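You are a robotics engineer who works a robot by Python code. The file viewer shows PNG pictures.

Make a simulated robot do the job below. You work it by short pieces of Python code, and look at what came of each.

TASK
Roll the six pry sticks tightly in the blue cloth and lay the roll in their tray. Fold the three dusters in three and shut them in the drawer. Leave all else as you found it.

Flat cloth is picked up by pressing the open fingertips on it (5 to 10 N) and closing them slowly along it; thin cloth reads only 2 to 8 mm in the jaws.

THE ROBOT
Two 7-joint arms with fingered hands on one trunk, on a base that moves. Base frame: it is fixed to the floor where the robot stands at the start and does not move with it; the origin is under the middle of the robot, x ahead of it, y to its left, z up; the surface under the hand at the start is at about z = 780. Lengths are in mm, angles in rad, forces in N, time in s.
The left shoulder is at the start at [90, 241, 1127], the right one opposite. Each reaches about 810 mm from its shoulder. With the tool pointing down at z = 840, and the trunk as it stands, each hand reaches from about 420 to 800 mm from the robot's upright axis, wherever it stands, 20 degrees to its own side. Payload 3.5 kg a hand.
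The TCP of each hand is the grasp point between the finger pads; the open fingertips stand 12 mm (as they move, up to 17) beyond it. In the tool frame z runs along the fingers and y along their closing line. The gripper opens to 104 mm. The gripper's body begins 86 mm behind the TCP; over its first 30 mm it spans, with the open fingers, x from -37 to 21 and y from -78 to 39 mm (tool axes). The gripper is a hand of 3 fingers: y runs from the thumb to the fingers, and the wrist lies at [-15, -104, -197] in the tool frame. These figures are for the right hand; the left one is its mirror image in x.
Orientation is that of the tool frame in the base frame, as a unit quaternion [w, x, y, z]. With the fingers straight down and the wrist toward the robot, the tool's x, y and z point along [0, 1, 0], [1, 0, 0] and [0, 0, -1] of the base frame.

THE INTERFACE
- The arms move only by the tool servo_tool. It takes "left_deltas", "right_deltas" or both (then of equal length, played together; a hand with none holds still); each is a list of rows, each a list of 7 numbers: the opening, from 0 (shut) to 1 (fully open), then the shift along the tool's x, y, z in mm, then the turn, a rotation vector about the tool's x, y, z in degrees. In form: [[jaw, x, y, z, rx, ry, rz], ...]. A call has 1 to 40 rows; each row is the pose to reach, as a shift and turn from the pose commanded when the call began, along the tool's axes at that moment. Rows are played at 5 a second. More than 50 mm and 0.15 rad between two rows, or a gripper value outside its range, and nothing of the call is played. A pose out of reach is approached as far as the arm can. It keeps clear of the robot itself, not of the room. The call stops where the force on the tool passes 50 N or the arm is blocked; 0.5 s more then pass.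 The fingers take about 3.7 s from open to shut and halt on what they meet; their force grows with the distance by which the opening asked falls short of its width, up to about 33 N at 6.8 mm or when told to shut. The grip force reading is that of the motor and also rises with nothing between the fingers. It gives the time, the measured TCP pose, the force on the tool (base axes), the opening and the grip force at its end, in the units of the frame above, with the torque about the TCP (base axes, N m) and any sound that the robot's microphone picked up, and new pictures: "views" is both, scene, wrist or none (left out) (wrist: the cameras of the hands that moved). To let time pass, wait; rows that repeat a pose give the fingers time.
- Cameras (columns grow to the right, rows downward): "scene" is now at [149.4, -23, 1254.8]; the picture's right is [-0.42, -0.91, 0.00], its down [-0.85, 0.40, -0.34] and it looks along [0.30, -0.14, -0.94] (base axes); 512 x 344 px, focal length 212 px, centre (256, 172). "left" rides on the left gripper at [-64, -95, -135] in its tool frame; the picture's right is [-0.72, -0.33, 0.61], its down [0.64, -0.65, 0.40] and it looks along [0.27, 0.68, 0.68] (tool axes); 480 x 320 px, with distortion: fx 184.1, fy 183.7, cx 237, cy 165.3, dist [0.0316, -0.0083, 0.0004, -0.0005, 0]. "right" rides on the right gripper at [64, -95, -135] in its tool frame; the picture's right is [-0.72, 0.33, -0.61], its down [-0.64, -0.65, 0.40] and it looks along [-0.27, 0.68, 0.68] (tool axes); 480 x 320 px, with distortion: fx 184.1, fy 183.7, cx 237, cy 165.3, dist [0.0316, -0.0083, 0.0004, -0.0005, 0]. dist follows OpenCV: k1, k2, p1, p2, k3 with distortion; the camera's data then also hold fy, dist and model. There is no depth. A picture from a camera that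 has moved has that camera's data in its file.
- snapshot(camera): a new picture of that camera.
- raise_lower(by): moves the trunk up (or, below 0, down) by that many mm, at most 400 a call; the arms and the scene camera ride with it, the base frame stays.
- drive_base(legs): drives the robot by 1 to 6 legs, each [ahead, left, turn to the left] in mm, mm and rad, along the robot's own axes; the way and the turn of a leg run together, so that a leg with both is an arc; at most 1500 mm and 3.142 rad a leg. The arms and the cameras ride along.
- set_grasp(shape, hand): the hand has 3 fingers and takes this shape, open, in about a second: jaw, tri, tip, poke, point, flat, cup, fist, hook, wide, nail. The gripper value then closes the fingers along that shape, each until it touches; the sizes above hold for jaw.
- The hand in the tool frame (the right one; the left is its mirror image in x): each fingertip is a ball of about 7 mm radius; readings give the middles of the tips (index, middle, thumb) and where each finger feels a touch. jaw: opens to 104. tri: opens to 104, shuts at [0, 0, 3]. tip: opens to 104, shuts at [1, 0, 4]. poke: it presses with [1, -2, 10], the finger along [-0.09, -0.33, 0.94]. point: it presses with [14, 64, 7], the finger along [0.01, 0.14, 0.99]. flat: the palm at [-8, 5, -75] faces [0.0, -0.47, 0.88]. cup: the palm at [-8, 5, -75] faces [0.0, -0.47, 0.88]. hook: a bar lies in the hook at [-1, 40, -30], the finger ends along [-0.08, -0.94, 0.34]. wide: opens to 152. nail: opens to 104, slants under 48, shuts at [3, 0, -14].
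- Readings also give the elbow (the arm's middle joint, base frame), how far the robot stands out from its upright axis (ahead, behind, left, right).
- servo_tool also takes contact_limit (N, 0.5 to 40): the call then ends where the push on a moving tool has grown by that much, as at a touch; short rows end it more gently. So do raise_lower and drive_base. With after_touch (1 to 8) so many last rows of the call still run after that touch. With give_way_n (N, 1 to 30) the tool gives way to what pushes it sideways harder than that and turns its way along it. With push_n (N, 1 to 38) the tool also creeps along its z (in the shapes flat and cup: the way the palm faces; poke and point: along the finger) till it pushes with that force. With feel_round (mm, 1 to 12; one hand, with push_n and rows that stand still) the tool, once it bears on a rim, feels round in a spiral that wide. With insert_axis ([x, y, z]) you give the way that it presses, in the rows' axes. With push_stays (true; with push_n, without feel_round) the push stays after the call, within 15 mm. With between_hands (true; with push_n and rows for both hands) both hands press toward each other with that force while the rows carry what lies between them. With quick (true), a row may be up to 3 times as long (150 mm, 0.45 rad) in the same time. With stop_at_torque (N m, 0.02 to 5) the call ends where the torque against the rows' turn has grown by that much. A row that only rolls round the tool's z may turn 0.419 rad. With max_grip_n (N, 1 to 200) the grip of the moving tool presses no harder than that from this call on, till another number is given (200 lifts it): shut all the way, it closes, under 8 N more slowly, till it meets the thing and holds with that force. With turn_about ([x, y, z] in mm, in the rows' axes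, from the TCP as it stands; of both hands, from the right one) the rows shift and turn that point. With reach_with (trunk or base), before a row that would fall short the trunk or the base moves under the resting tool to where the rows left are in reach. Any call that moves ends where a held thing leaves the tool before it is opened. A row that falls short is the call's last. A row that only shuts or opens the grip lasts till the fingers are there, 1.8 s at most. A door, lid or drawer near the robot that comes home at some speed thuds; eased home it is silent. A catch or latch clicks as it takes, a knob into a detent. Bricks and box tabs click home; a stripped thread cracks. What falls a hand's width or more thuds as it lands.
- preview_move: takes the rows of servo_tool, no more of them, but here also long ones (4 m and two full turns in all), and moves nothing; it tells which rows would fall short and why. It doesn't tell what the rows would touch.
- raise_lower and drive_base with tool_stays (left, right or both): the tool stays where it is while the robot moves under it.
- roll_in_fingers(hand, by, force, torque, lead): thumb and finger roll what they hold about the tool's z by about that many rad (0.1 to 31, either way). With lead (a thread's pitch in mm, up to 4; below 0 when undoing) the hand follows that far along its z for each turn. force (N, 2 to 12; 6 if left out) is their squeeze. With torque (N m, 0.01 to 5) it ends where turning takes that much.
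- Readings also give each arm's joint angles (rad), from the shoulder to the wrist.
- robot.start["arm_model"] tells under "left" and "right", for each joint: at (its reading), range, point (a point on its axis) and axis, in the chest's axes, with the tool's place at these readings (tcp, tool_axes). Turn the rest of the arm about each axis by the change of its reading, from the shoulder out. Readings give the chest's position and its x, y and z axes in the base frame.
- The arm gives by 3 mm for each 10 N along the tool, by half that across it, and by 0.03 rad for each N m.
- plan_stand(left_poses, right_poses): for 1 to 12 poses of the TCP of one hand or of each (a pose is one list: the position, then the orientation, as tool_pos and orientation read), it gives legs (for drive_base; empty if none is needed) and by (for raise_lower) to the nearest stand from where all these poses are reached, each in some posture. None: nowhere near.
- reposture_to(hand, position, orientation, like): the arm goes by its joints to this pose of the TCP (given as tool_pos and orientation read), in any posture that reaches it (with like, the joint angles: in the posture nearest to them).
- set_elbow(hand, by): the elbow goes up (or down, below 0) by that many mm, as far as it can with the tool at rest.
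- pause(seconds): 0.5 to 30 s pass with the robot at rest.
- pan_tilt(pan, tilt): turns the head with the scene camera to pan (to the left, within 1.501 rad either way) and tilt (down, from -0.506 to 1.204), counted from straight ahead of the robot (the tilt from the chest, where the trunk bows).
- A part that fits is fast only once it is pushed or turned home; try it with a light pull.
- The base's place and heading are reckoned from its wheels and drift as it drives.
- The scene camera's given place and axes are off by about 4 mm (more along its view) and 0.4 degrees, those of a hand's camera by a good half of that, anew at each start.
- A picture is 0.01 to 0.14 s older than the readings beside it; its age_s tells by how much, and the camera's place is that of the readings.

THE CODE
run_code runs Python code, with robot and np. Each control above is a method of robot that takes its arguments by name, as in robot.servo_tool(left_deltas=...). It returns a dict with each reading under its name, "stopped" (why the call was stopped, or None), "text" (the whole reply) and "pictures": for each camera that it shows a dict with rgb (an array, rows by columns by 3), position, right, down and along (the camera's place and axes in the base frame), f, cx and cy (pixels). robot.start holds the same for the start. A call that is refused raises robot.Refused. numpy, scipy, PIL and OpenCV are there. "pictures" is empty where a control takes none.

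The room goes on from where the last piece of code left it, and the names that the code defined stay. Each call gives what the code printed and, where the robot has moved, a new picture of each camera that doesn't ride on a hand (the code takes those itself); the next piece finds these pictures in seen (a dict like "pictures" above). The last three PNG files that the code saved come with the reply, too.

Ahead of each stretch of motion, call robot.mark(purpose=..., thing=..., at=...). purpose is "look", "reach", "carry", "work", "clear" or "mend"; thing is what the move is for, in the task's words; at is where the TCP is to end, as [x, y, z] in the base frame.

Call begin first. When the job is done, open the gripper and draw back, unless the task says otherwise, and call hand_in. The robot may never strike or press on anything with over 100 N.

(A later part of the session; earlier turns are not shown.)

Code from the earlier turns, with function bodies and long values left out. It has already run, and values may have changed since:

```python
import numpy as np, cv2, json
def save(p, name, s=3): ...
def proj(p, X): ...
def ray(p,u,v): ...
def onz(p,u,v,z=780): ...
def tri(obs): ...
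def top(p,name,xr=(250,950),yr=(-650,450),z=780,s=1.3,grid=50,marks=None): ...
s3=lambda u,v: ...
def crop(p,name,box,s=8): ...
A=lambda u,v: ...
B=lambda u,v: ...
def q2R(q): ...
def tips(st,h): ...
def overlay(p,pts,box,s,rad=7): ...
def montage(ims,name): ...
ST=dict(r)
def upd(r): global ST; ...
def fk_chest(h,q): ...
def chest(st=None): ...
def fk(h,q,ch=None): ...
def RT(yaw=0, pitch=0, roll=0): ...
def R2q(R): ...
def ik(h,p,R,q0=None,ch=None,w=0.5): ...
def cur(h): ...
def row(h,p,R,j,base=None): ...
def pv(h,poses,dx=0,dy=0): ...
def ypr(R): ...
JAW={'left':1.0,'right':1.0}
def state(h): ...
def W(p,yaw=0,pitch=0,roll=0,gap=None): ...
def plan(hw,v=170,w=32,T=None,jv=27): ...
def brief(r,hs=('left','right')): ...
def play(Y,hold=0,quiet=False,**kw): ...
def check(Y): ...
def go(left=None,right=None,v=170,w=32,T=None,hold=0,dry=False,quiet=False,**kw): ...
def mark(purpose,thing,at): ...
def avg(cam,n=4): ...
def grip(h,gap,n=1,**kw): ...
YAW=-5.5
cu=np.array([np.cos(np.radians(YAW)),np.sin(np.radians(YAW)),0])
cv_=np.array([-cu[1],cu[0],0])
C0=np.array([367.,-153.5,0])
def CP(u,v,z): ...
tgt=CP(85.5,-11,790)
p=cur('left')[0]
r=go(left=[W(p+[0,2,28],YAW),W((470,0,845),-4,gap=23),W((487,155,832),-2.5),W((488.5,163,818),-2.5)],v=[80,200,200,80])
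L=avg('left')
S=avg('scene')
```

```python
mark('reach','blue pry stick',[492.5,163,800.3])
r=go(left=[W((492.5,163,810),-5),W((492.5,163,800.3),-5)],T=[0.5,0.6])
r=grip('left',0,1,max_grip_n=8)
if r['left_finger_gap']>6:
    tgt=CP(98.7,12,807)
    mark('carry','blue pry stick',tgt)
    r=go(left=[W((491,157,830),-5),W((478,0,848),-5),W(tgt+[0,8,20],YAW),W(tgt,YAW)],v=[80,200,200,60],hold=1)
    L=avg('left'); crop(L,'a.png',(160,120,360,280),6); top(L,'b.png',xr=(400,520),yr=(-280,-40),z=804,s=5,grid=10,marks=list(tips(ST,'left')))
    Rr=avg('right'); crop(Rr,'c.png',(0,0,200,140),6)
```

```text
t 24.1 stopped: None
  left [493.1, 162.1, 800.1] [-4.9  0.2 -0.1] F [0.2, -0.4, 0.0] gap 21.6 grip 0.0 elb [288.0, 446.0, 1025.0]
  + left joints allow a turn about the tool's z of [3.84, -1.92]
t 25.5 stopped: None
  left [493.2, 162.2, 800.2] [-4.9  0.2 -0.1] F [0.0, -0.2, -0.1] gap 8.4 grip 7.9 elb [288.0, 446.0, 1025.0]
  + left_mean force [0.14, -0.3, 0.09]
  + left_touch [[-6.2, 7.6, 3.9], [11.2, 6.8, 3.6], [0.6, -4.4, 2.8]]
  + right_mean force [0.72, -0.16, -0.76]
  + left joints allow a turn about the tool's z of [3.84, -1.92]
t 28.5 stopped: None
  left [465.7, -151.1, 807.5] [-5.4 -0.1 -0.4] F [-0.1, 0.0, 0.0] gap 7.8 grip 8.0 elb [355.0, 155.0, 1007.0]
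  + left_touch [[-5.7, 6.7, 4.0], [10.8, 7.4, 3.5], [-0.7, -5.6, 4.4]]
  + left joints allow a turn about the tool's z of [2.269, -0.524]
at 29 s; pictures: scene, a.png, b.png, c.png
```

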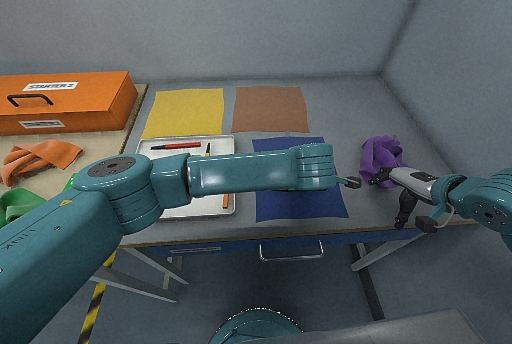

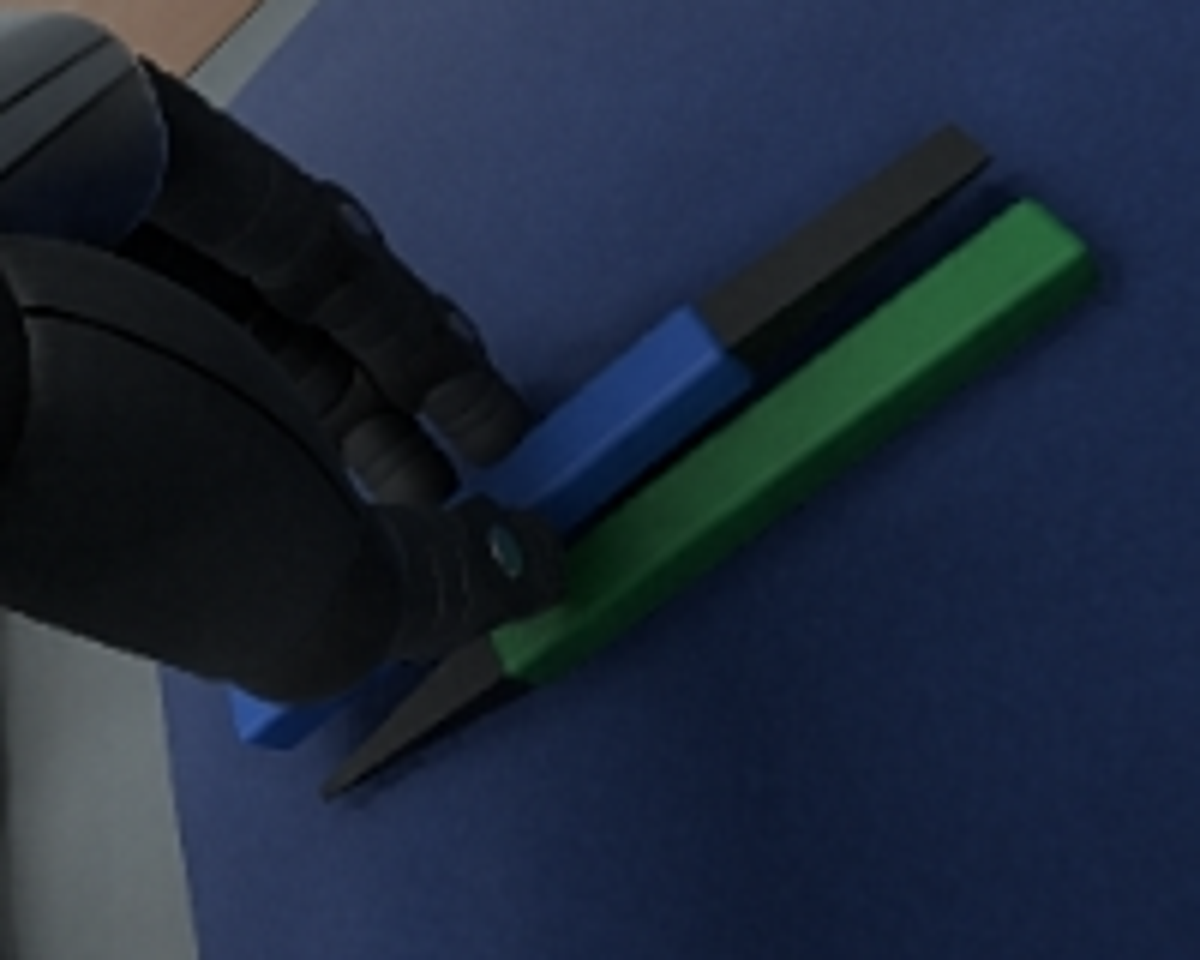

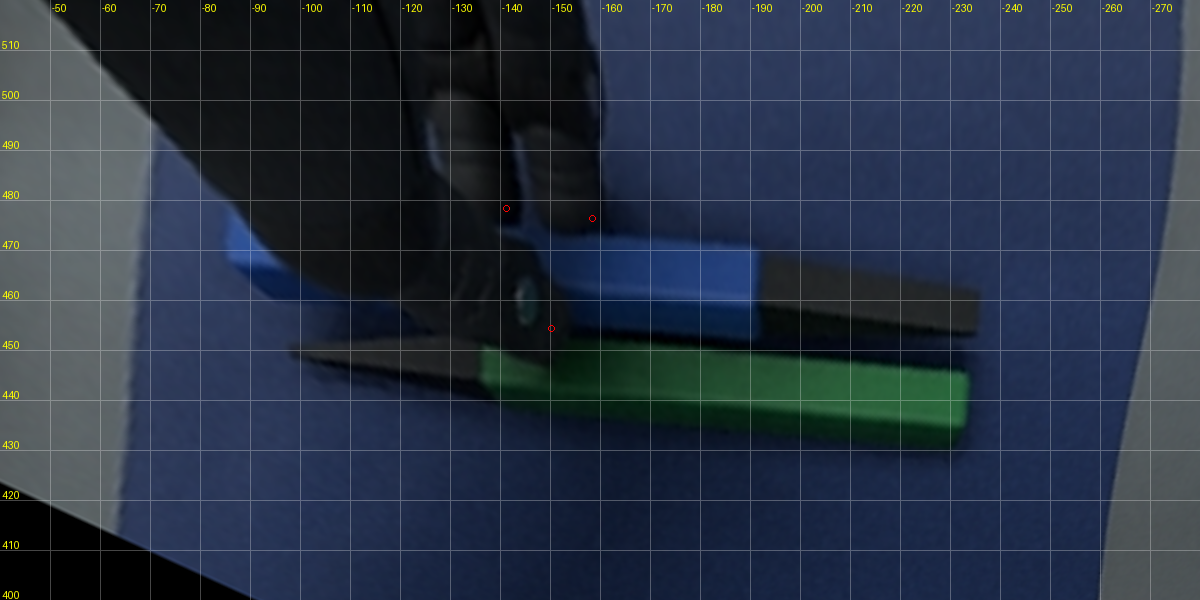

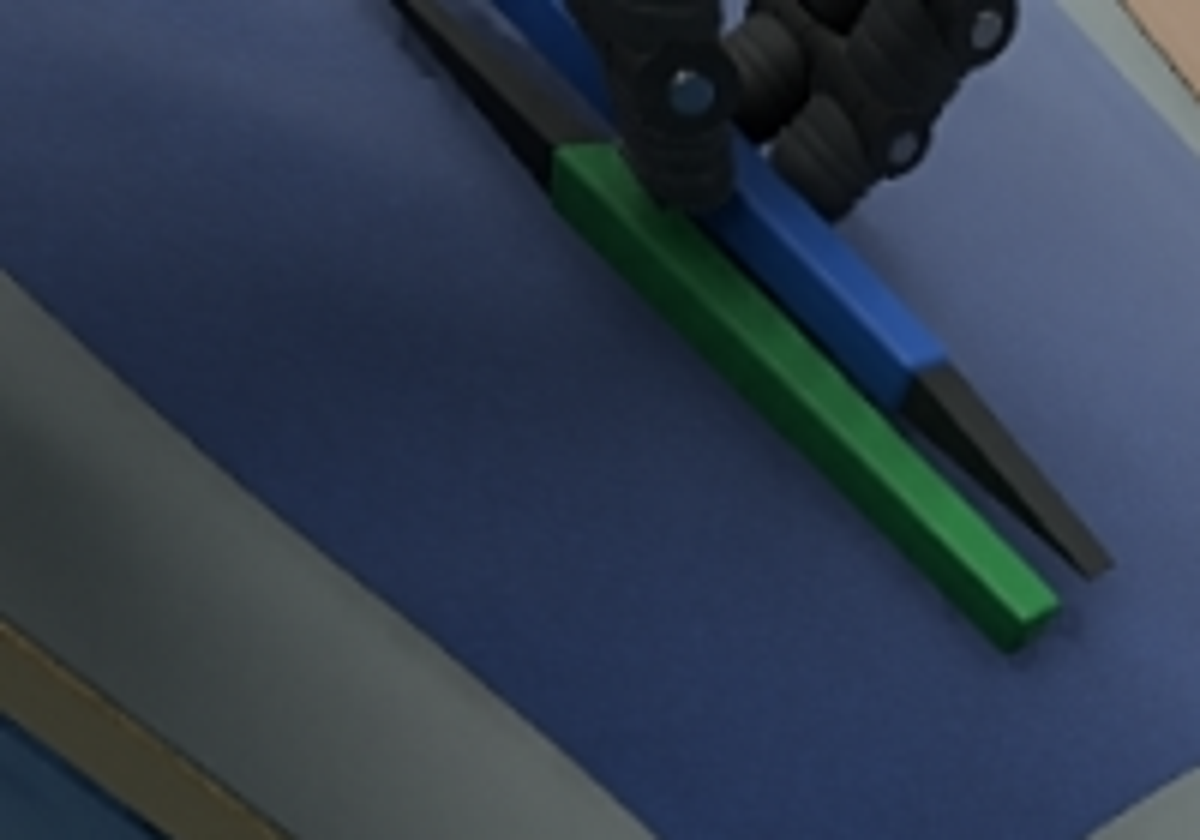

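```python
p=cur('left')[0]; q=p+[-2.3,0,-1.5]
mark('carry','blue pry stick',q)
r=go(left=[W(q,YAW)],T=[0.4])
mark('clear','blue pry stick',q+[0,0,28])
r=grip('left',22)
mark('reach','yellow pry stick',[564.7,82.4,815])
r=go(left=[W(q+[1,2,28],YAW-4),W((515,-40,850),-50,gap=24),W((561,76,835),-90),W((564.7,82.4,815),-96)],v=[80,200,200,80],w=38)
print(r['left_fingertips'])
L=avg('left'); top(L,'a.png',xr=(400,720),yr=(-30,330),z=797,s=3,grid=20,marks=list(tips(ST,'left')))
Rr=avg('right'); crop(Rr,'c.png',(0,0,200,140),6)
```

```text
t 29.3 stopped: None
  left [463.9, -150.7, 806.0] [-5.4 -0.   0.2] F [0.2, -0.3, -0.2] gap 7.8 grip 8.2 elb [354.0, 153.0, 1006.0]
  + left_touch [[-5.9, 7.2, 3.8], [11.3, 7.0, 4.6], [0.3, -6.5, 4.3]]
  + left joints allow a turn about the tool's z of [2.269, -0.524]
t 30.4 stopped: None
  left [463.7, -150.8, 806.1] [-5.4 -0.   0.2] F [0.1, -0.1, 0.3] gap 20.4 grip 0.1 elb [354.0, 153.0, 1006.0]
  + left_mean force [0.08, -0.15, -0.01]
  + right_mean force [0.65, 0.02, -0.26]
  + left joints allow a turn about the tool's z of [2.269, -0.524]
t 34.0 stopped: None
  left [565.1, 81.7, 815.1] [-96.1   0.   -0.2] F [0.1, -0.2, 0.6] gap 23.1 grip 0.0 elb [361.0, 341.0, 1035.0]
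  + left joints allow a turn about the tool's z of [0.698, -3.665]
[[-6.6, 19.5, 3.3], [10.5, 19.2, 3.5], [1.4, -20.1, 2.8]]
at 34 s; pictures: scene, a.png, c.png
```

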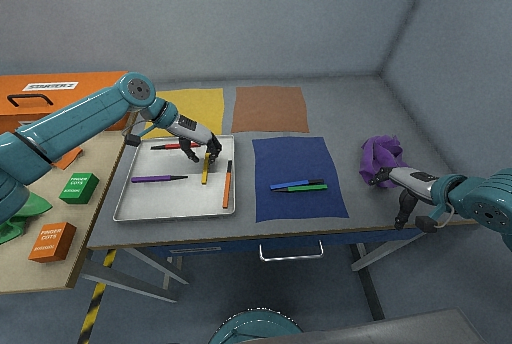

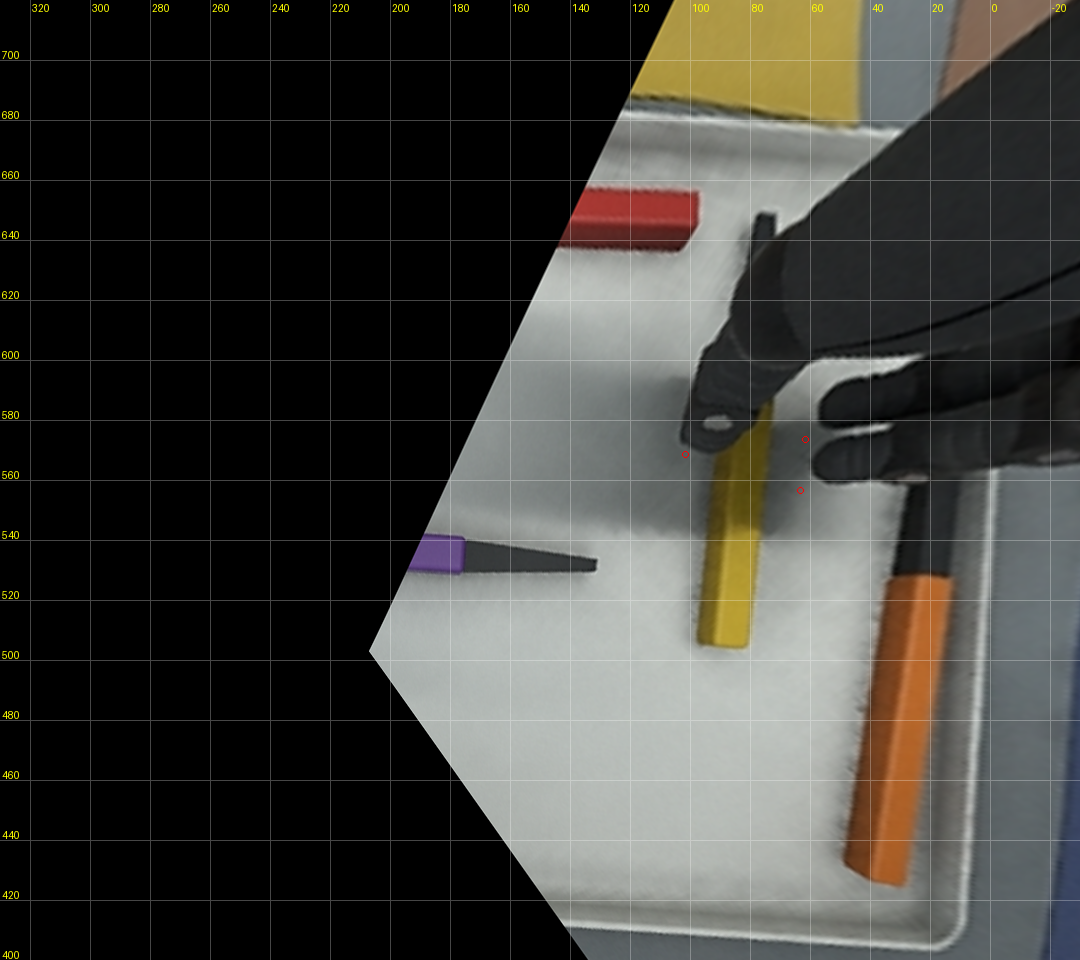

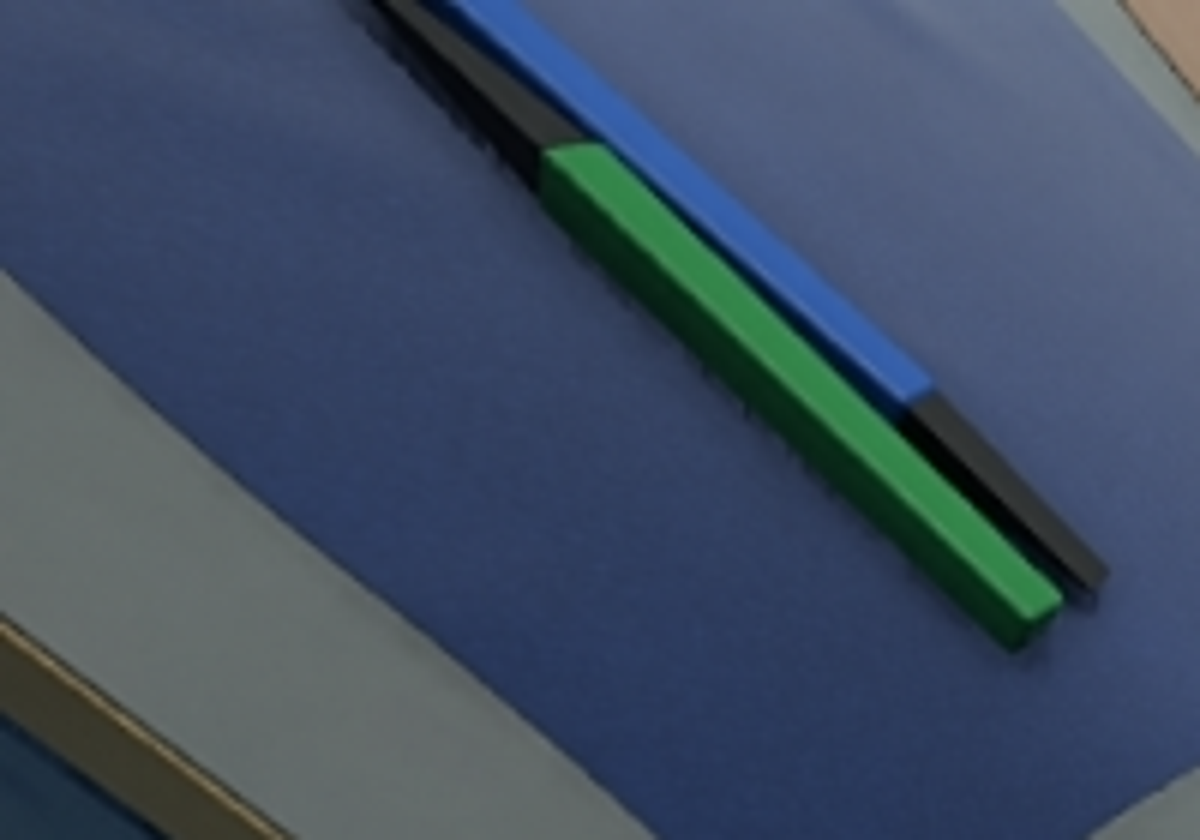

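```python
mark('reach','yellow pry stick',[565,81.3,800.3])
r=go(left=[W((565.5,81.5,800.3),-96)],T=[0.8])
r=grip('left',0,1,max_grip_n=8)
def lookstack(z=804):
    global L,Rr
    L=avg('left'); top(L,'b.png',xr=(410,520),yr=(-270,-60),z=z,s=6,grid=10,marks=list(tips(ST,'left')))
    Rr=avg('right'); crop(Rr,'c.png',(20,0,220,130),6)
if r['left_finger_gap']>6:
    tgt=CP(110.5,-12,807)
    mark('carry','yellow pry stick',tgt)
    r=go(left=[W((562,77,832),-93),W((520,-50,850),-50),W(tgt+[2,8,22],YAW-4),W(tgt,YAW)],v=[80,200,200,60],w=38,hold=1)
    lookstack()
```

```text
t 35.2 stopped: None
  left [566.2, 82.1, 800.7] [-95.8  -0.1  -0.1] F [-0.2, -0.1, 0.4] gap 23.1 grip 0.0 elb [359.9, 337.0, 1028.0]
  + left joints allow a turn about the tool's z of [0.698, -3.665]
t 36.6 stopped: None
  left [566.1, 82.0, 800.5] [-95.8  -0.1  -0.1] F [0.0, -0.1, 0.4] gap 9.0 grip 7.9 elb [359.9, 337.0, 1028.0]
  + left_mean force [-0.09, -0.31, 0.54]
  + left_touch [[-6.7, 7.3, 4.8], [11.4, 7.0, 3.3], [-0.4, -6.7, 4.3]]
  + right_mean force [0.65, 0.07, -0.27]
  + left joints allow a turn about the tool's z of [0.698, -3.665]
t 40.6 stopped: None
  left [475.1, -175.7, 808.2] [-5.8  0.4 -0.1] F [0.4, -0.1, 3.8] gap 8.4 grip 8.0 elb [350.0, 129.0, 1019.0]
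  + left_touch [[-5.5, 6.4, 4.1], [11.1, 7.2, 4.6], [0.5, -6.0, 3.4]]
  + left joints allow a turn about the tool's z of [1.92, -0.175]
at 41 s; pictures: scene, b.png, c.png
```

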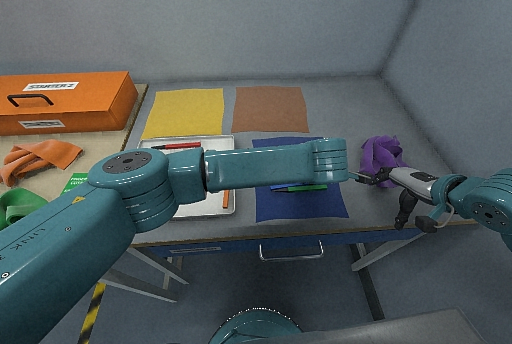

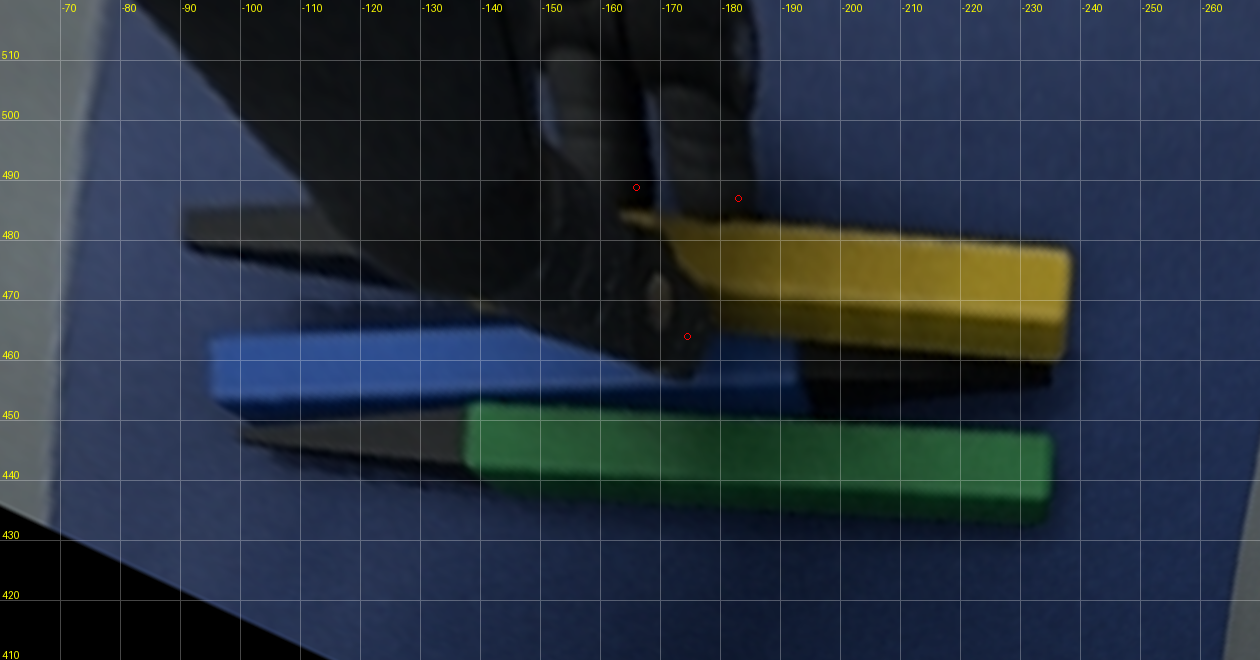

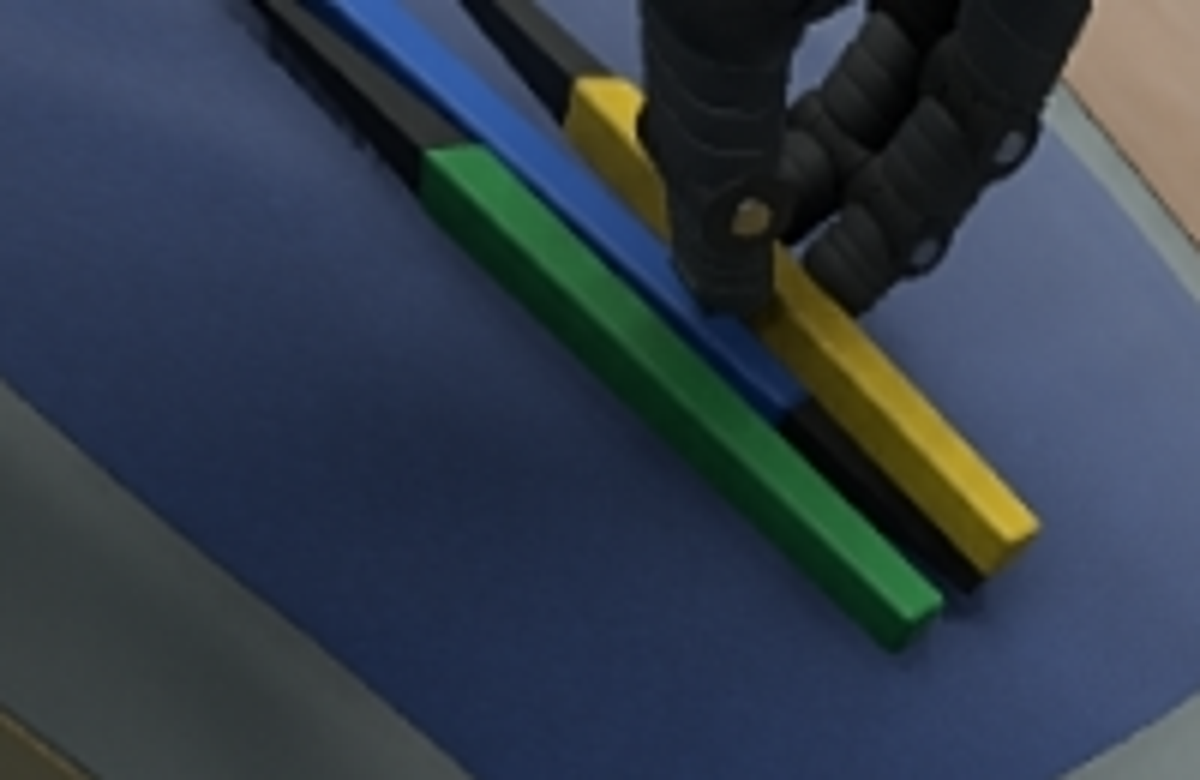

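```python
p=cur('left')[0]; q=p+[4,0,1.0]
mark('carry','yellow pry stick',q)
r=go(left=[W(p+[1,0,1.5],YAW),W(q+[0,0,1],YAW)],T=[0.2,0.3])
r=grip('left',22)
Rr=avg('right'); crop(Rr,'a.png',(20,0,220,130),6)
c=CP(99,-2,798.5)
mark('work','lower three pry sticks',c)
r=go(left=[W((p+c)/2+[0,0,11],YAW,gap=42),W(c+[0,0,11],YAW,gap=56),W(c,YAW,gap=56)],T=[0.8,0.6,0.6])
lookstack(795)
```

```text
t 41.5 stopped: None
  left [478.3, -175.8, 809.1] [-5.3 -0.2 -0. ] F [-0.7, -0.3, 0.4] gap 8.1 grip 8.4 elb [350.0, 127.0, 1020.0]
  + left_touch [[-5.4, 6.8, 3.9], [10.5, 6.1, 3.9], [-0.1, -5.0, 4.2]]
  + left joints allow a turn about the tool's z of [1.92, -0.175]
t 42.7 stopped: None
  left [478.7, -175.6, 809.1] [-5.3 -0.   0. ] F [-0.4, -0.2, 0.1] gap 19.2 grip 0.0 elb [350.0, 127.0, 1020.0]
  + left_mean force [-0.47, -0.31, 0.33]
  + right_mean force [0.6, 0.11, 0.13]
  + left joints allow a turn about the tool's z of [1.92, -0.175]
t 45.0 stopped: None
  left [465.2, -164.9, 798.6] [-5.4 -0.2 -0. ] F [-0.2, 0.1, 0.0] gap 54.0 grip 0.0 elb [352.0, 139.0, 1013.0]
  + left joints allow a turn about the tool's z of [2.094, -0.349]
at 45 s; pictures: scene, a.png, b.png, c.png
```

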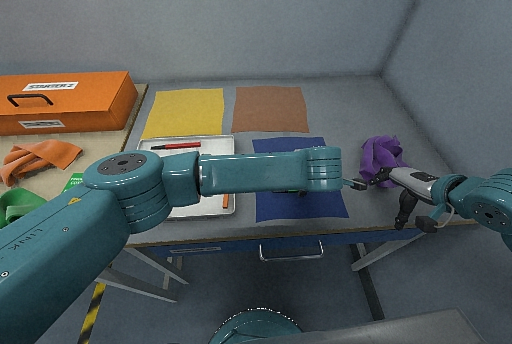

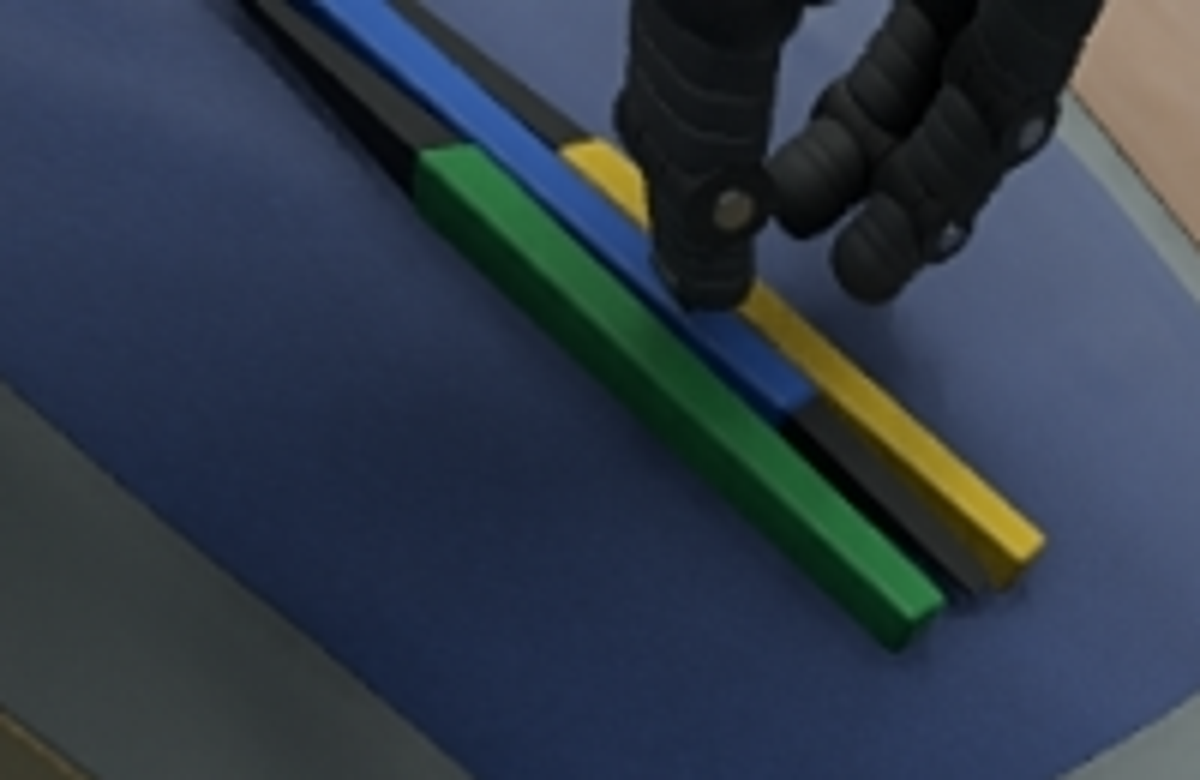

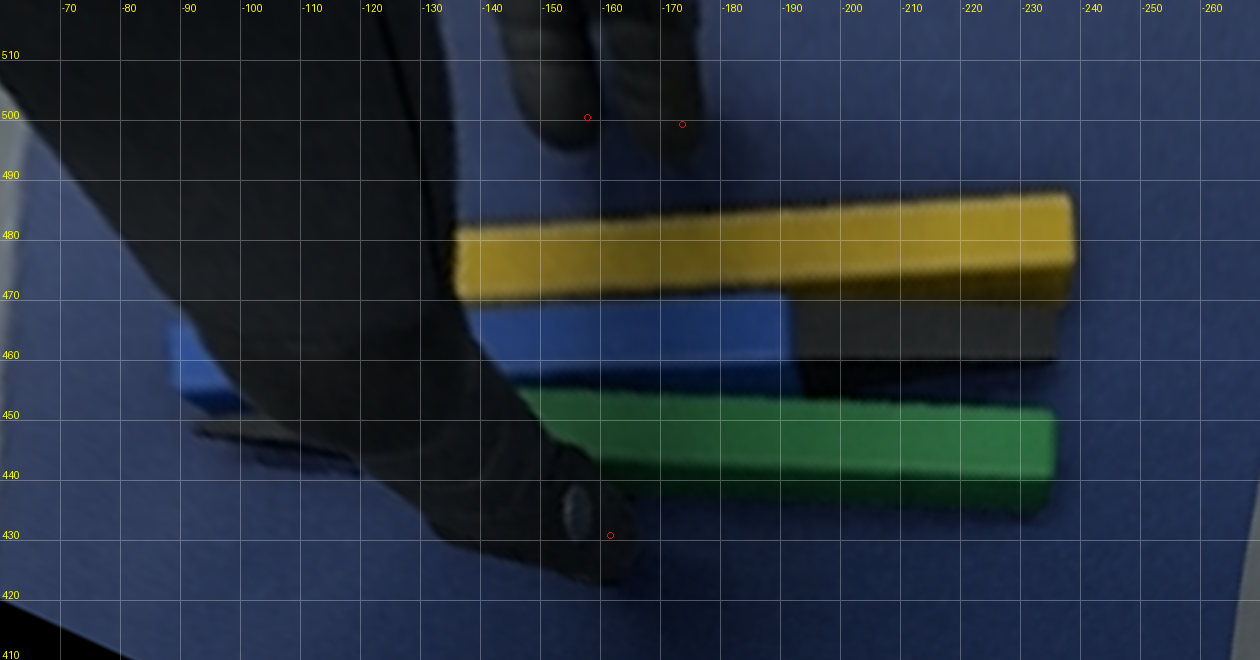

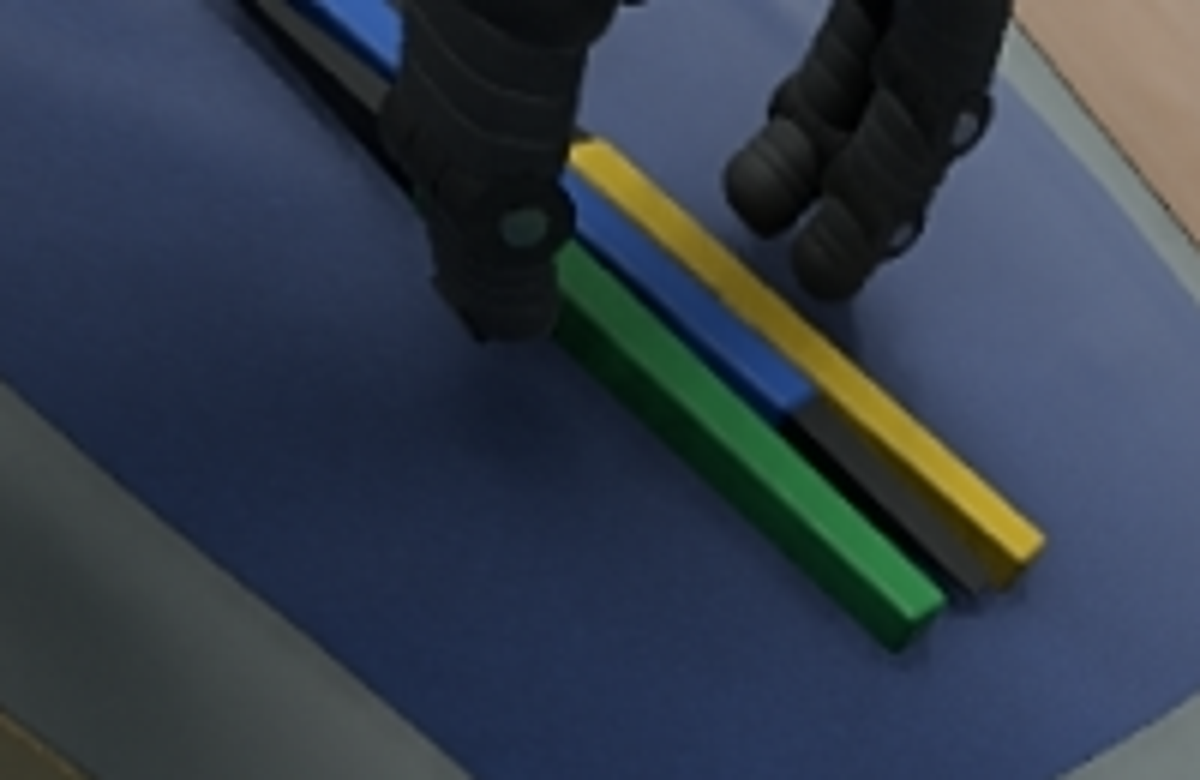

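```python
r=grip('left',20,1,max_grip_n=4)
lookstack(795)
```

```text
t 50.4 stopped: None
  left [465.3, -164.9, 798.8] [-5.4 -0.2 -0. ] F [-0.5, 0.1, 0.7] gap 29.7 grip 4.3 elb [352.0, 139.0, 1013.0]
  + left_mean force [-0.28, 0.02, 0.59]
  + left_touch [[-5.0, 17.9, 5.4], [11.0, 17.3, 6.3], [-0.2, -19.4, 6.7]]
  + right_mean force [0.61, 0.15, 0.12]
  + left joints allow a turn about the tool's z of [2.094, -0.349]
at 51 s; pictures: scene, b.png, c.png
```

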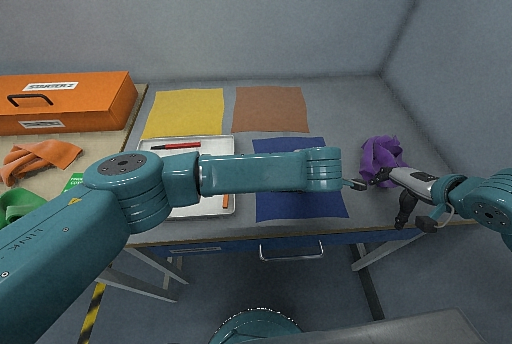

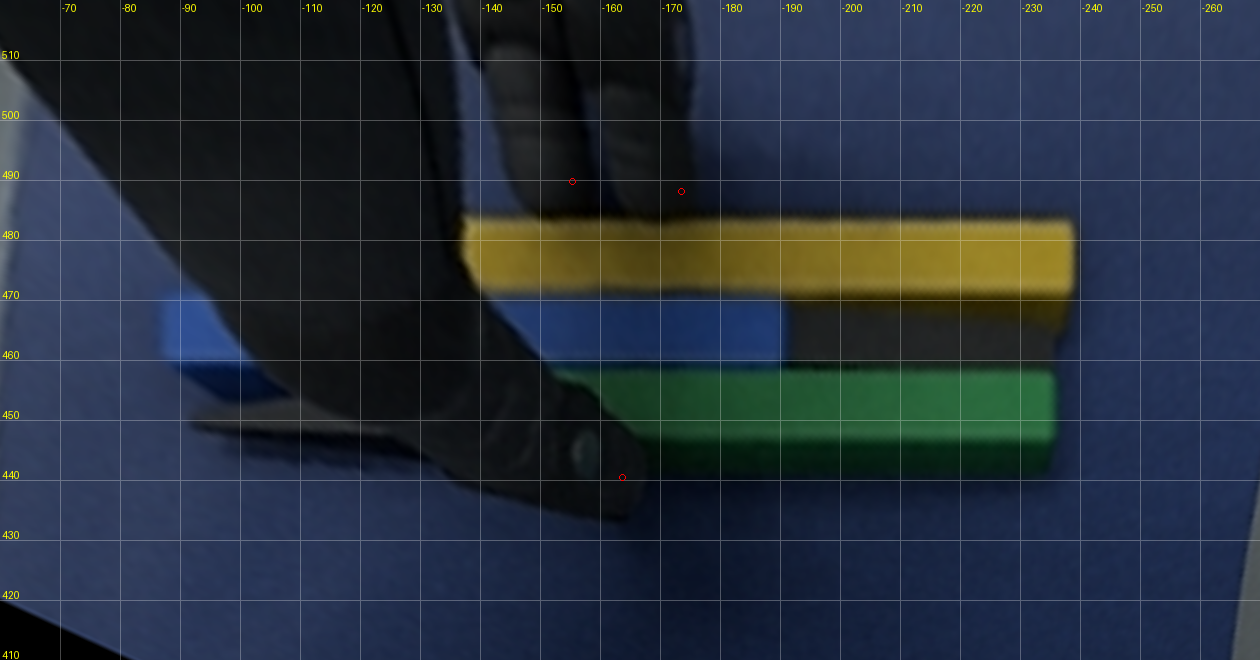

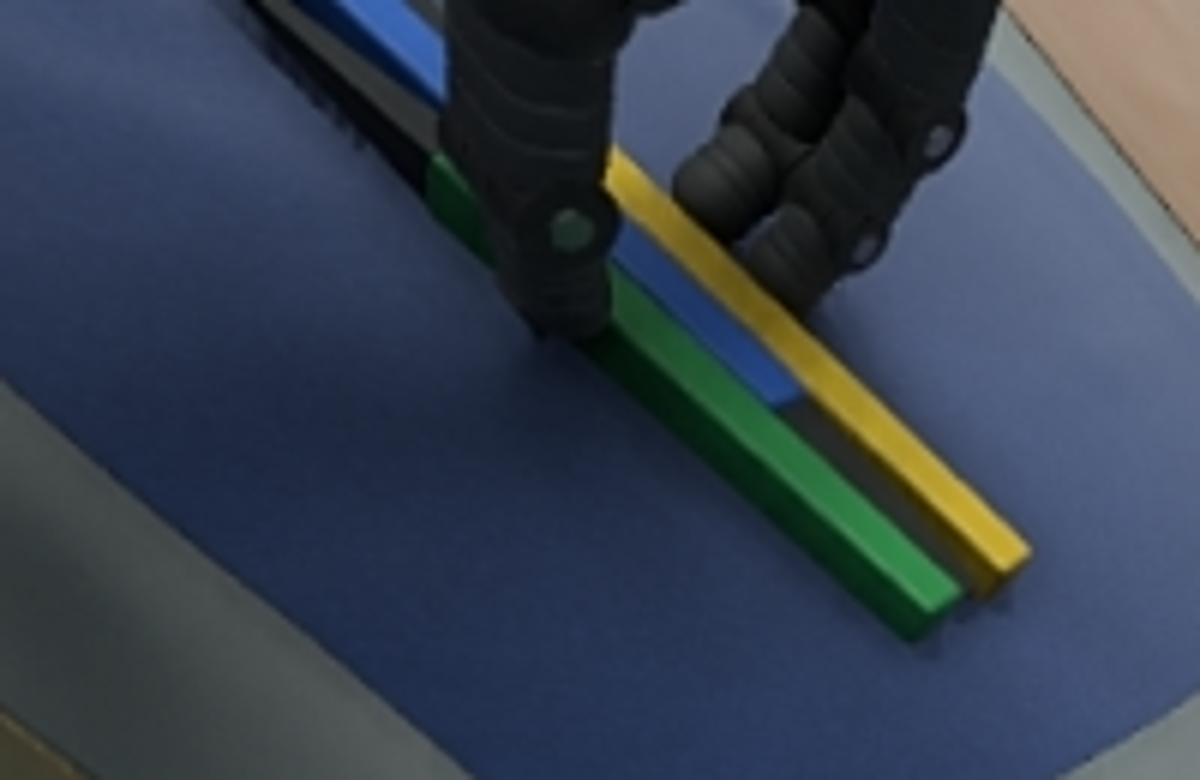

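```python
p=cur('left')[0]
r=go(left=[W(p+[0,0,1.5],-8),W(p,-10.5)],T=[0.5,0.5],max_grip_n=8)
lookstack(795)
```

```text
t 54.3 stopped: None
  left [465.0, -165.9, 802.1] [-10.7   0.   -0.2] F [-1.0, 0.0, 8.5] gap 27.3 grip 8.2 elb [356.0, 148.1, 1015.0]
  + left_touch [[-5.6, 14.8, 6.0], [12.7, 16.6, 9.8], [1.5, -21.0, 10.0]]
  + left joints allow a turn about the tool's z of [2.094, -0.349]
at 55 s; pictures: scene, b.png, c.png
```

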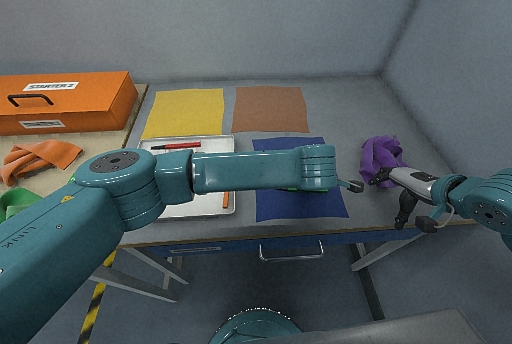

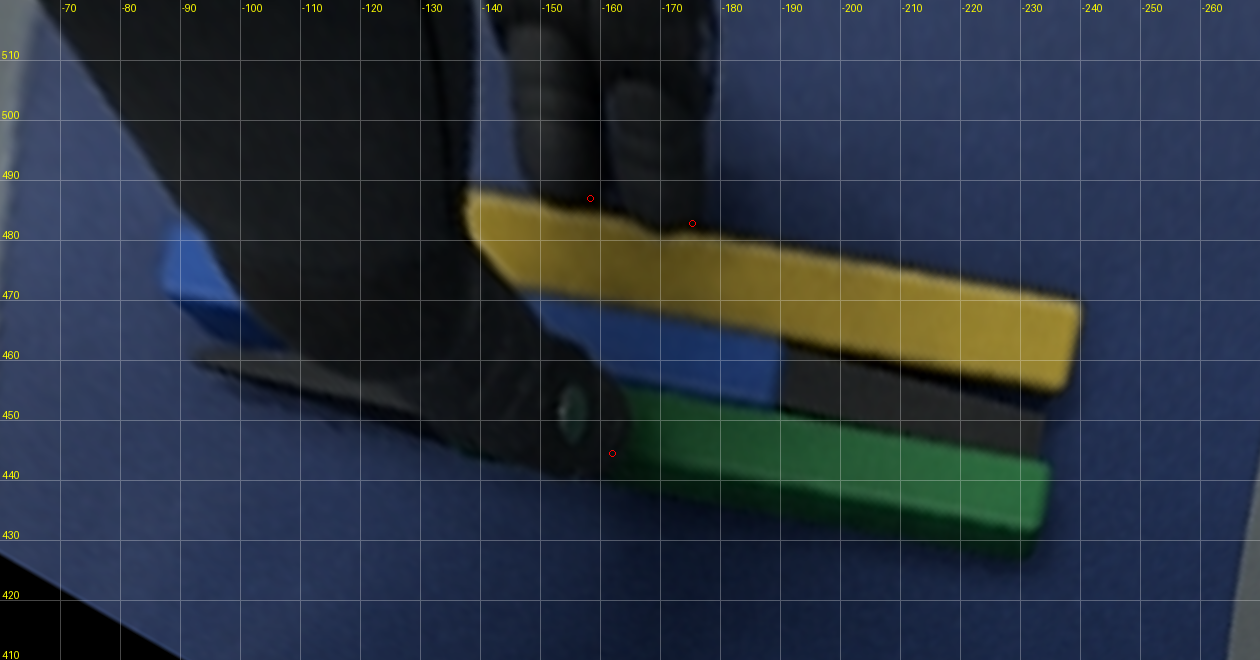

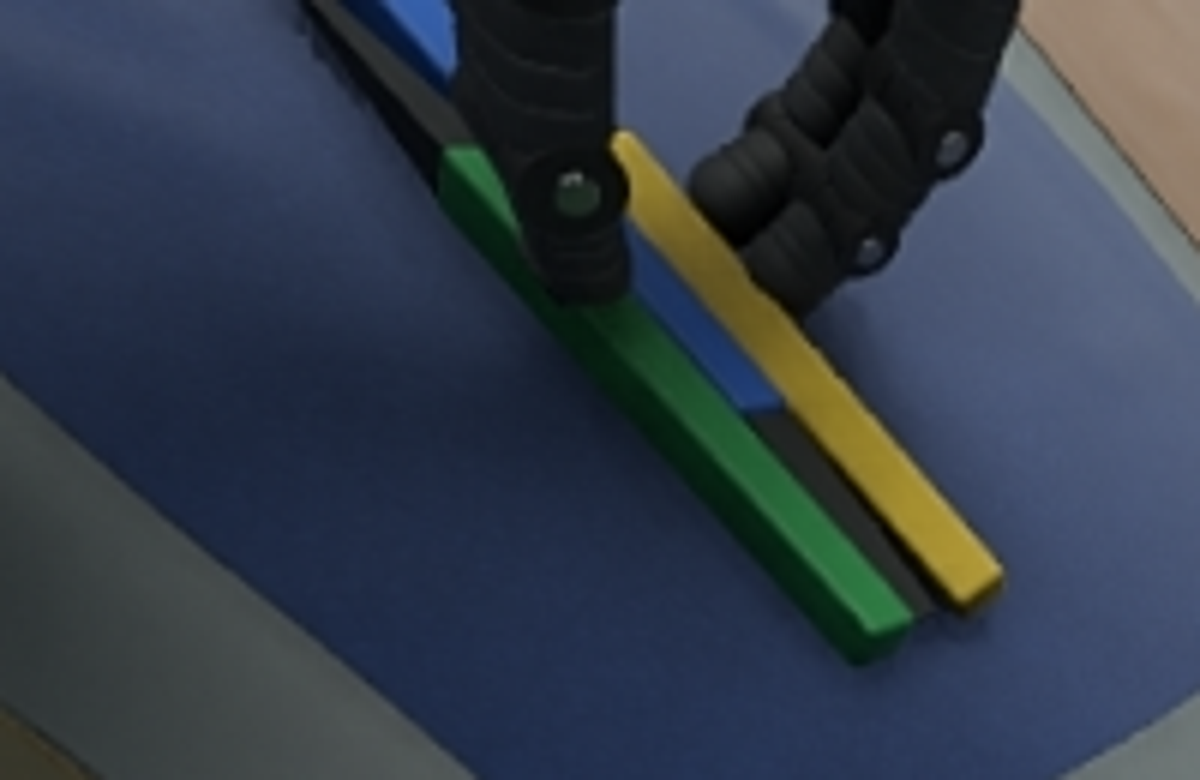

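```python
p=cur('left')[0]
r=go(left=[W(p+[0.5,0,1.5],-6.0)],T=[0.8],max_grip_n=4)
mark('clear','lower three pry sticks',p+[0,0,30])
r=grip('left',44)
lookstack(795)
```

```text
t 57.8 stopped: None
  left [466.2, -165.8, 802.6] [-6.   0.1  0.3] F [-0.9, 0.0, 5.9] gap 27.0 grip 3.9 elb [352.0, 138.0, 1014.0]
  + left_touch [[-5.6, 12.9, 7.0], [14.5, 17.8, 11.4], [3.1, -20.5, 9.6]]
  + left joints allow a turn about the tool's z of [2.094, -0.349]
t 59.6 stopped: None
  left [466.5, -165.5, 803.4] [-5.9  0.1  0.4] F [-0.3, -0.1, -0.5] gap 41.1 grip 0.0 elb [352.0, 138.0, 1015.0]
  + left_mean force [-0.25, -0.04, 0.58]
  + right_mean force [0.66, 0.17, 0.13]
  + left joints allow a turn about the tool's z of [2.094, -0.349]
at 60 s; pictures: scene, b.png, c.png
```

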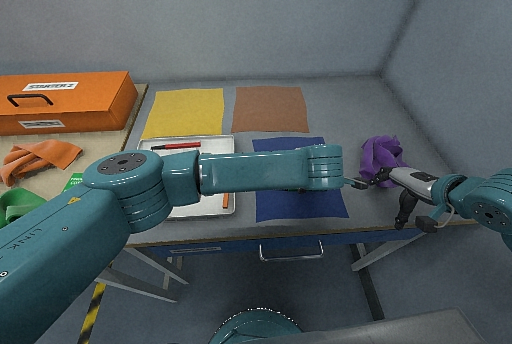

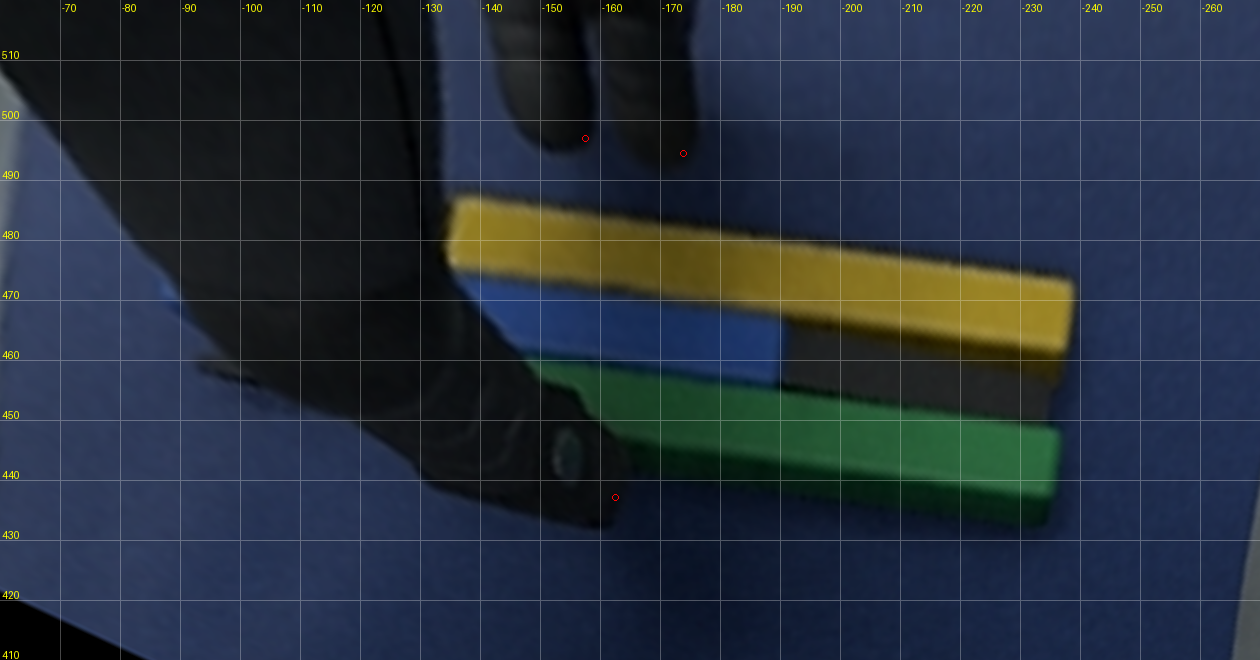

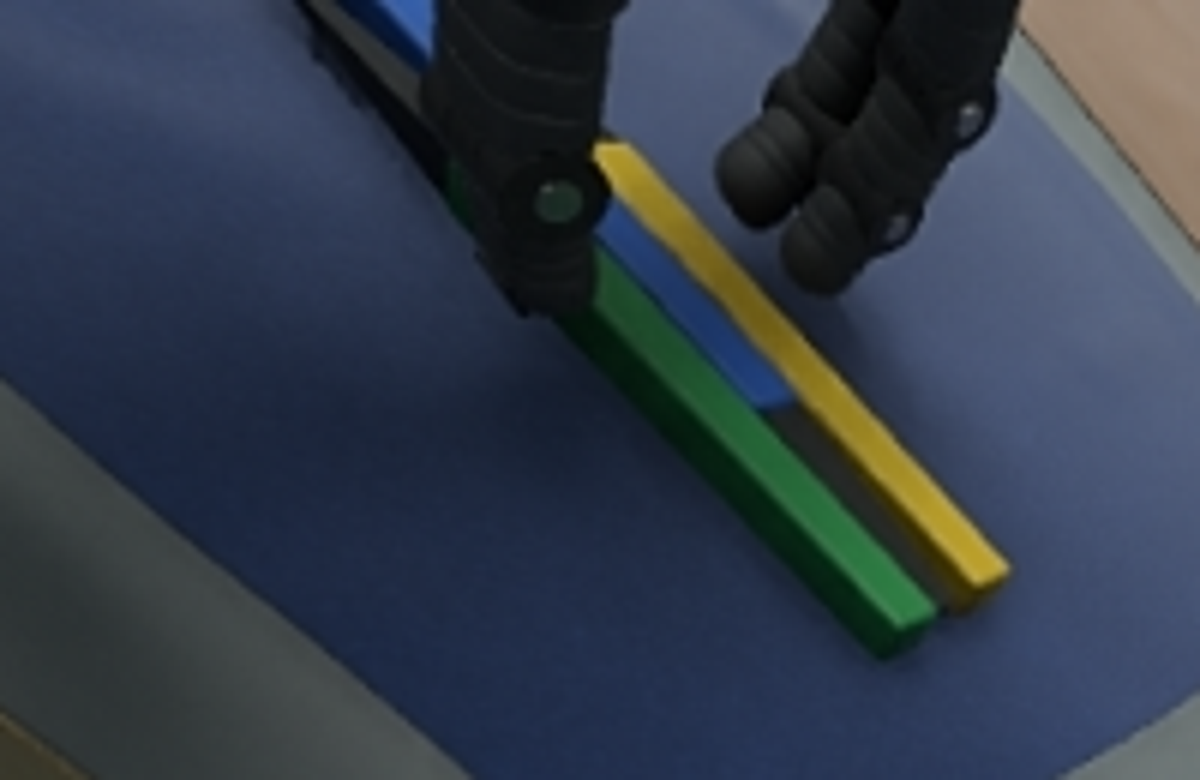

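```python
p=cur('left')[0]
mark('reach','red pry stick',[648.5,163,815])
r=go(left=[W(p+[1,2,28],YAW,gap=42),W((555,0,852),-4,gap=26),W((643,155,834),-1.7,gap=21),W((648.5,163,815),-1.7)],v=[80,200,200,70],hold=1)
print(r['left_fingertips'])
L=avg('left'); top(L,'a.png',xr=(560,720),yr=(60,260),z=797,s=5,grid=10,marks=list(tips(ST,'left')))
```

```text
t 63.0 stopped: None
  left [648.6, 163.1, 810.6] [-1.9 -0.2 -0. ] F [-0.1, -0.1, 0.4] gap 22.8 grip 0.0 elb [347.0, 376.9, 1039.0]
  + left joints allow a turn about the tool's z of [1.396, -1.571]
[[-6.2, 17.5, 3.3], [11.8, 18.4, 4.1], [-0.4, -17.8, 3.0]]
at 63 s; pictures: scene, a.png
```

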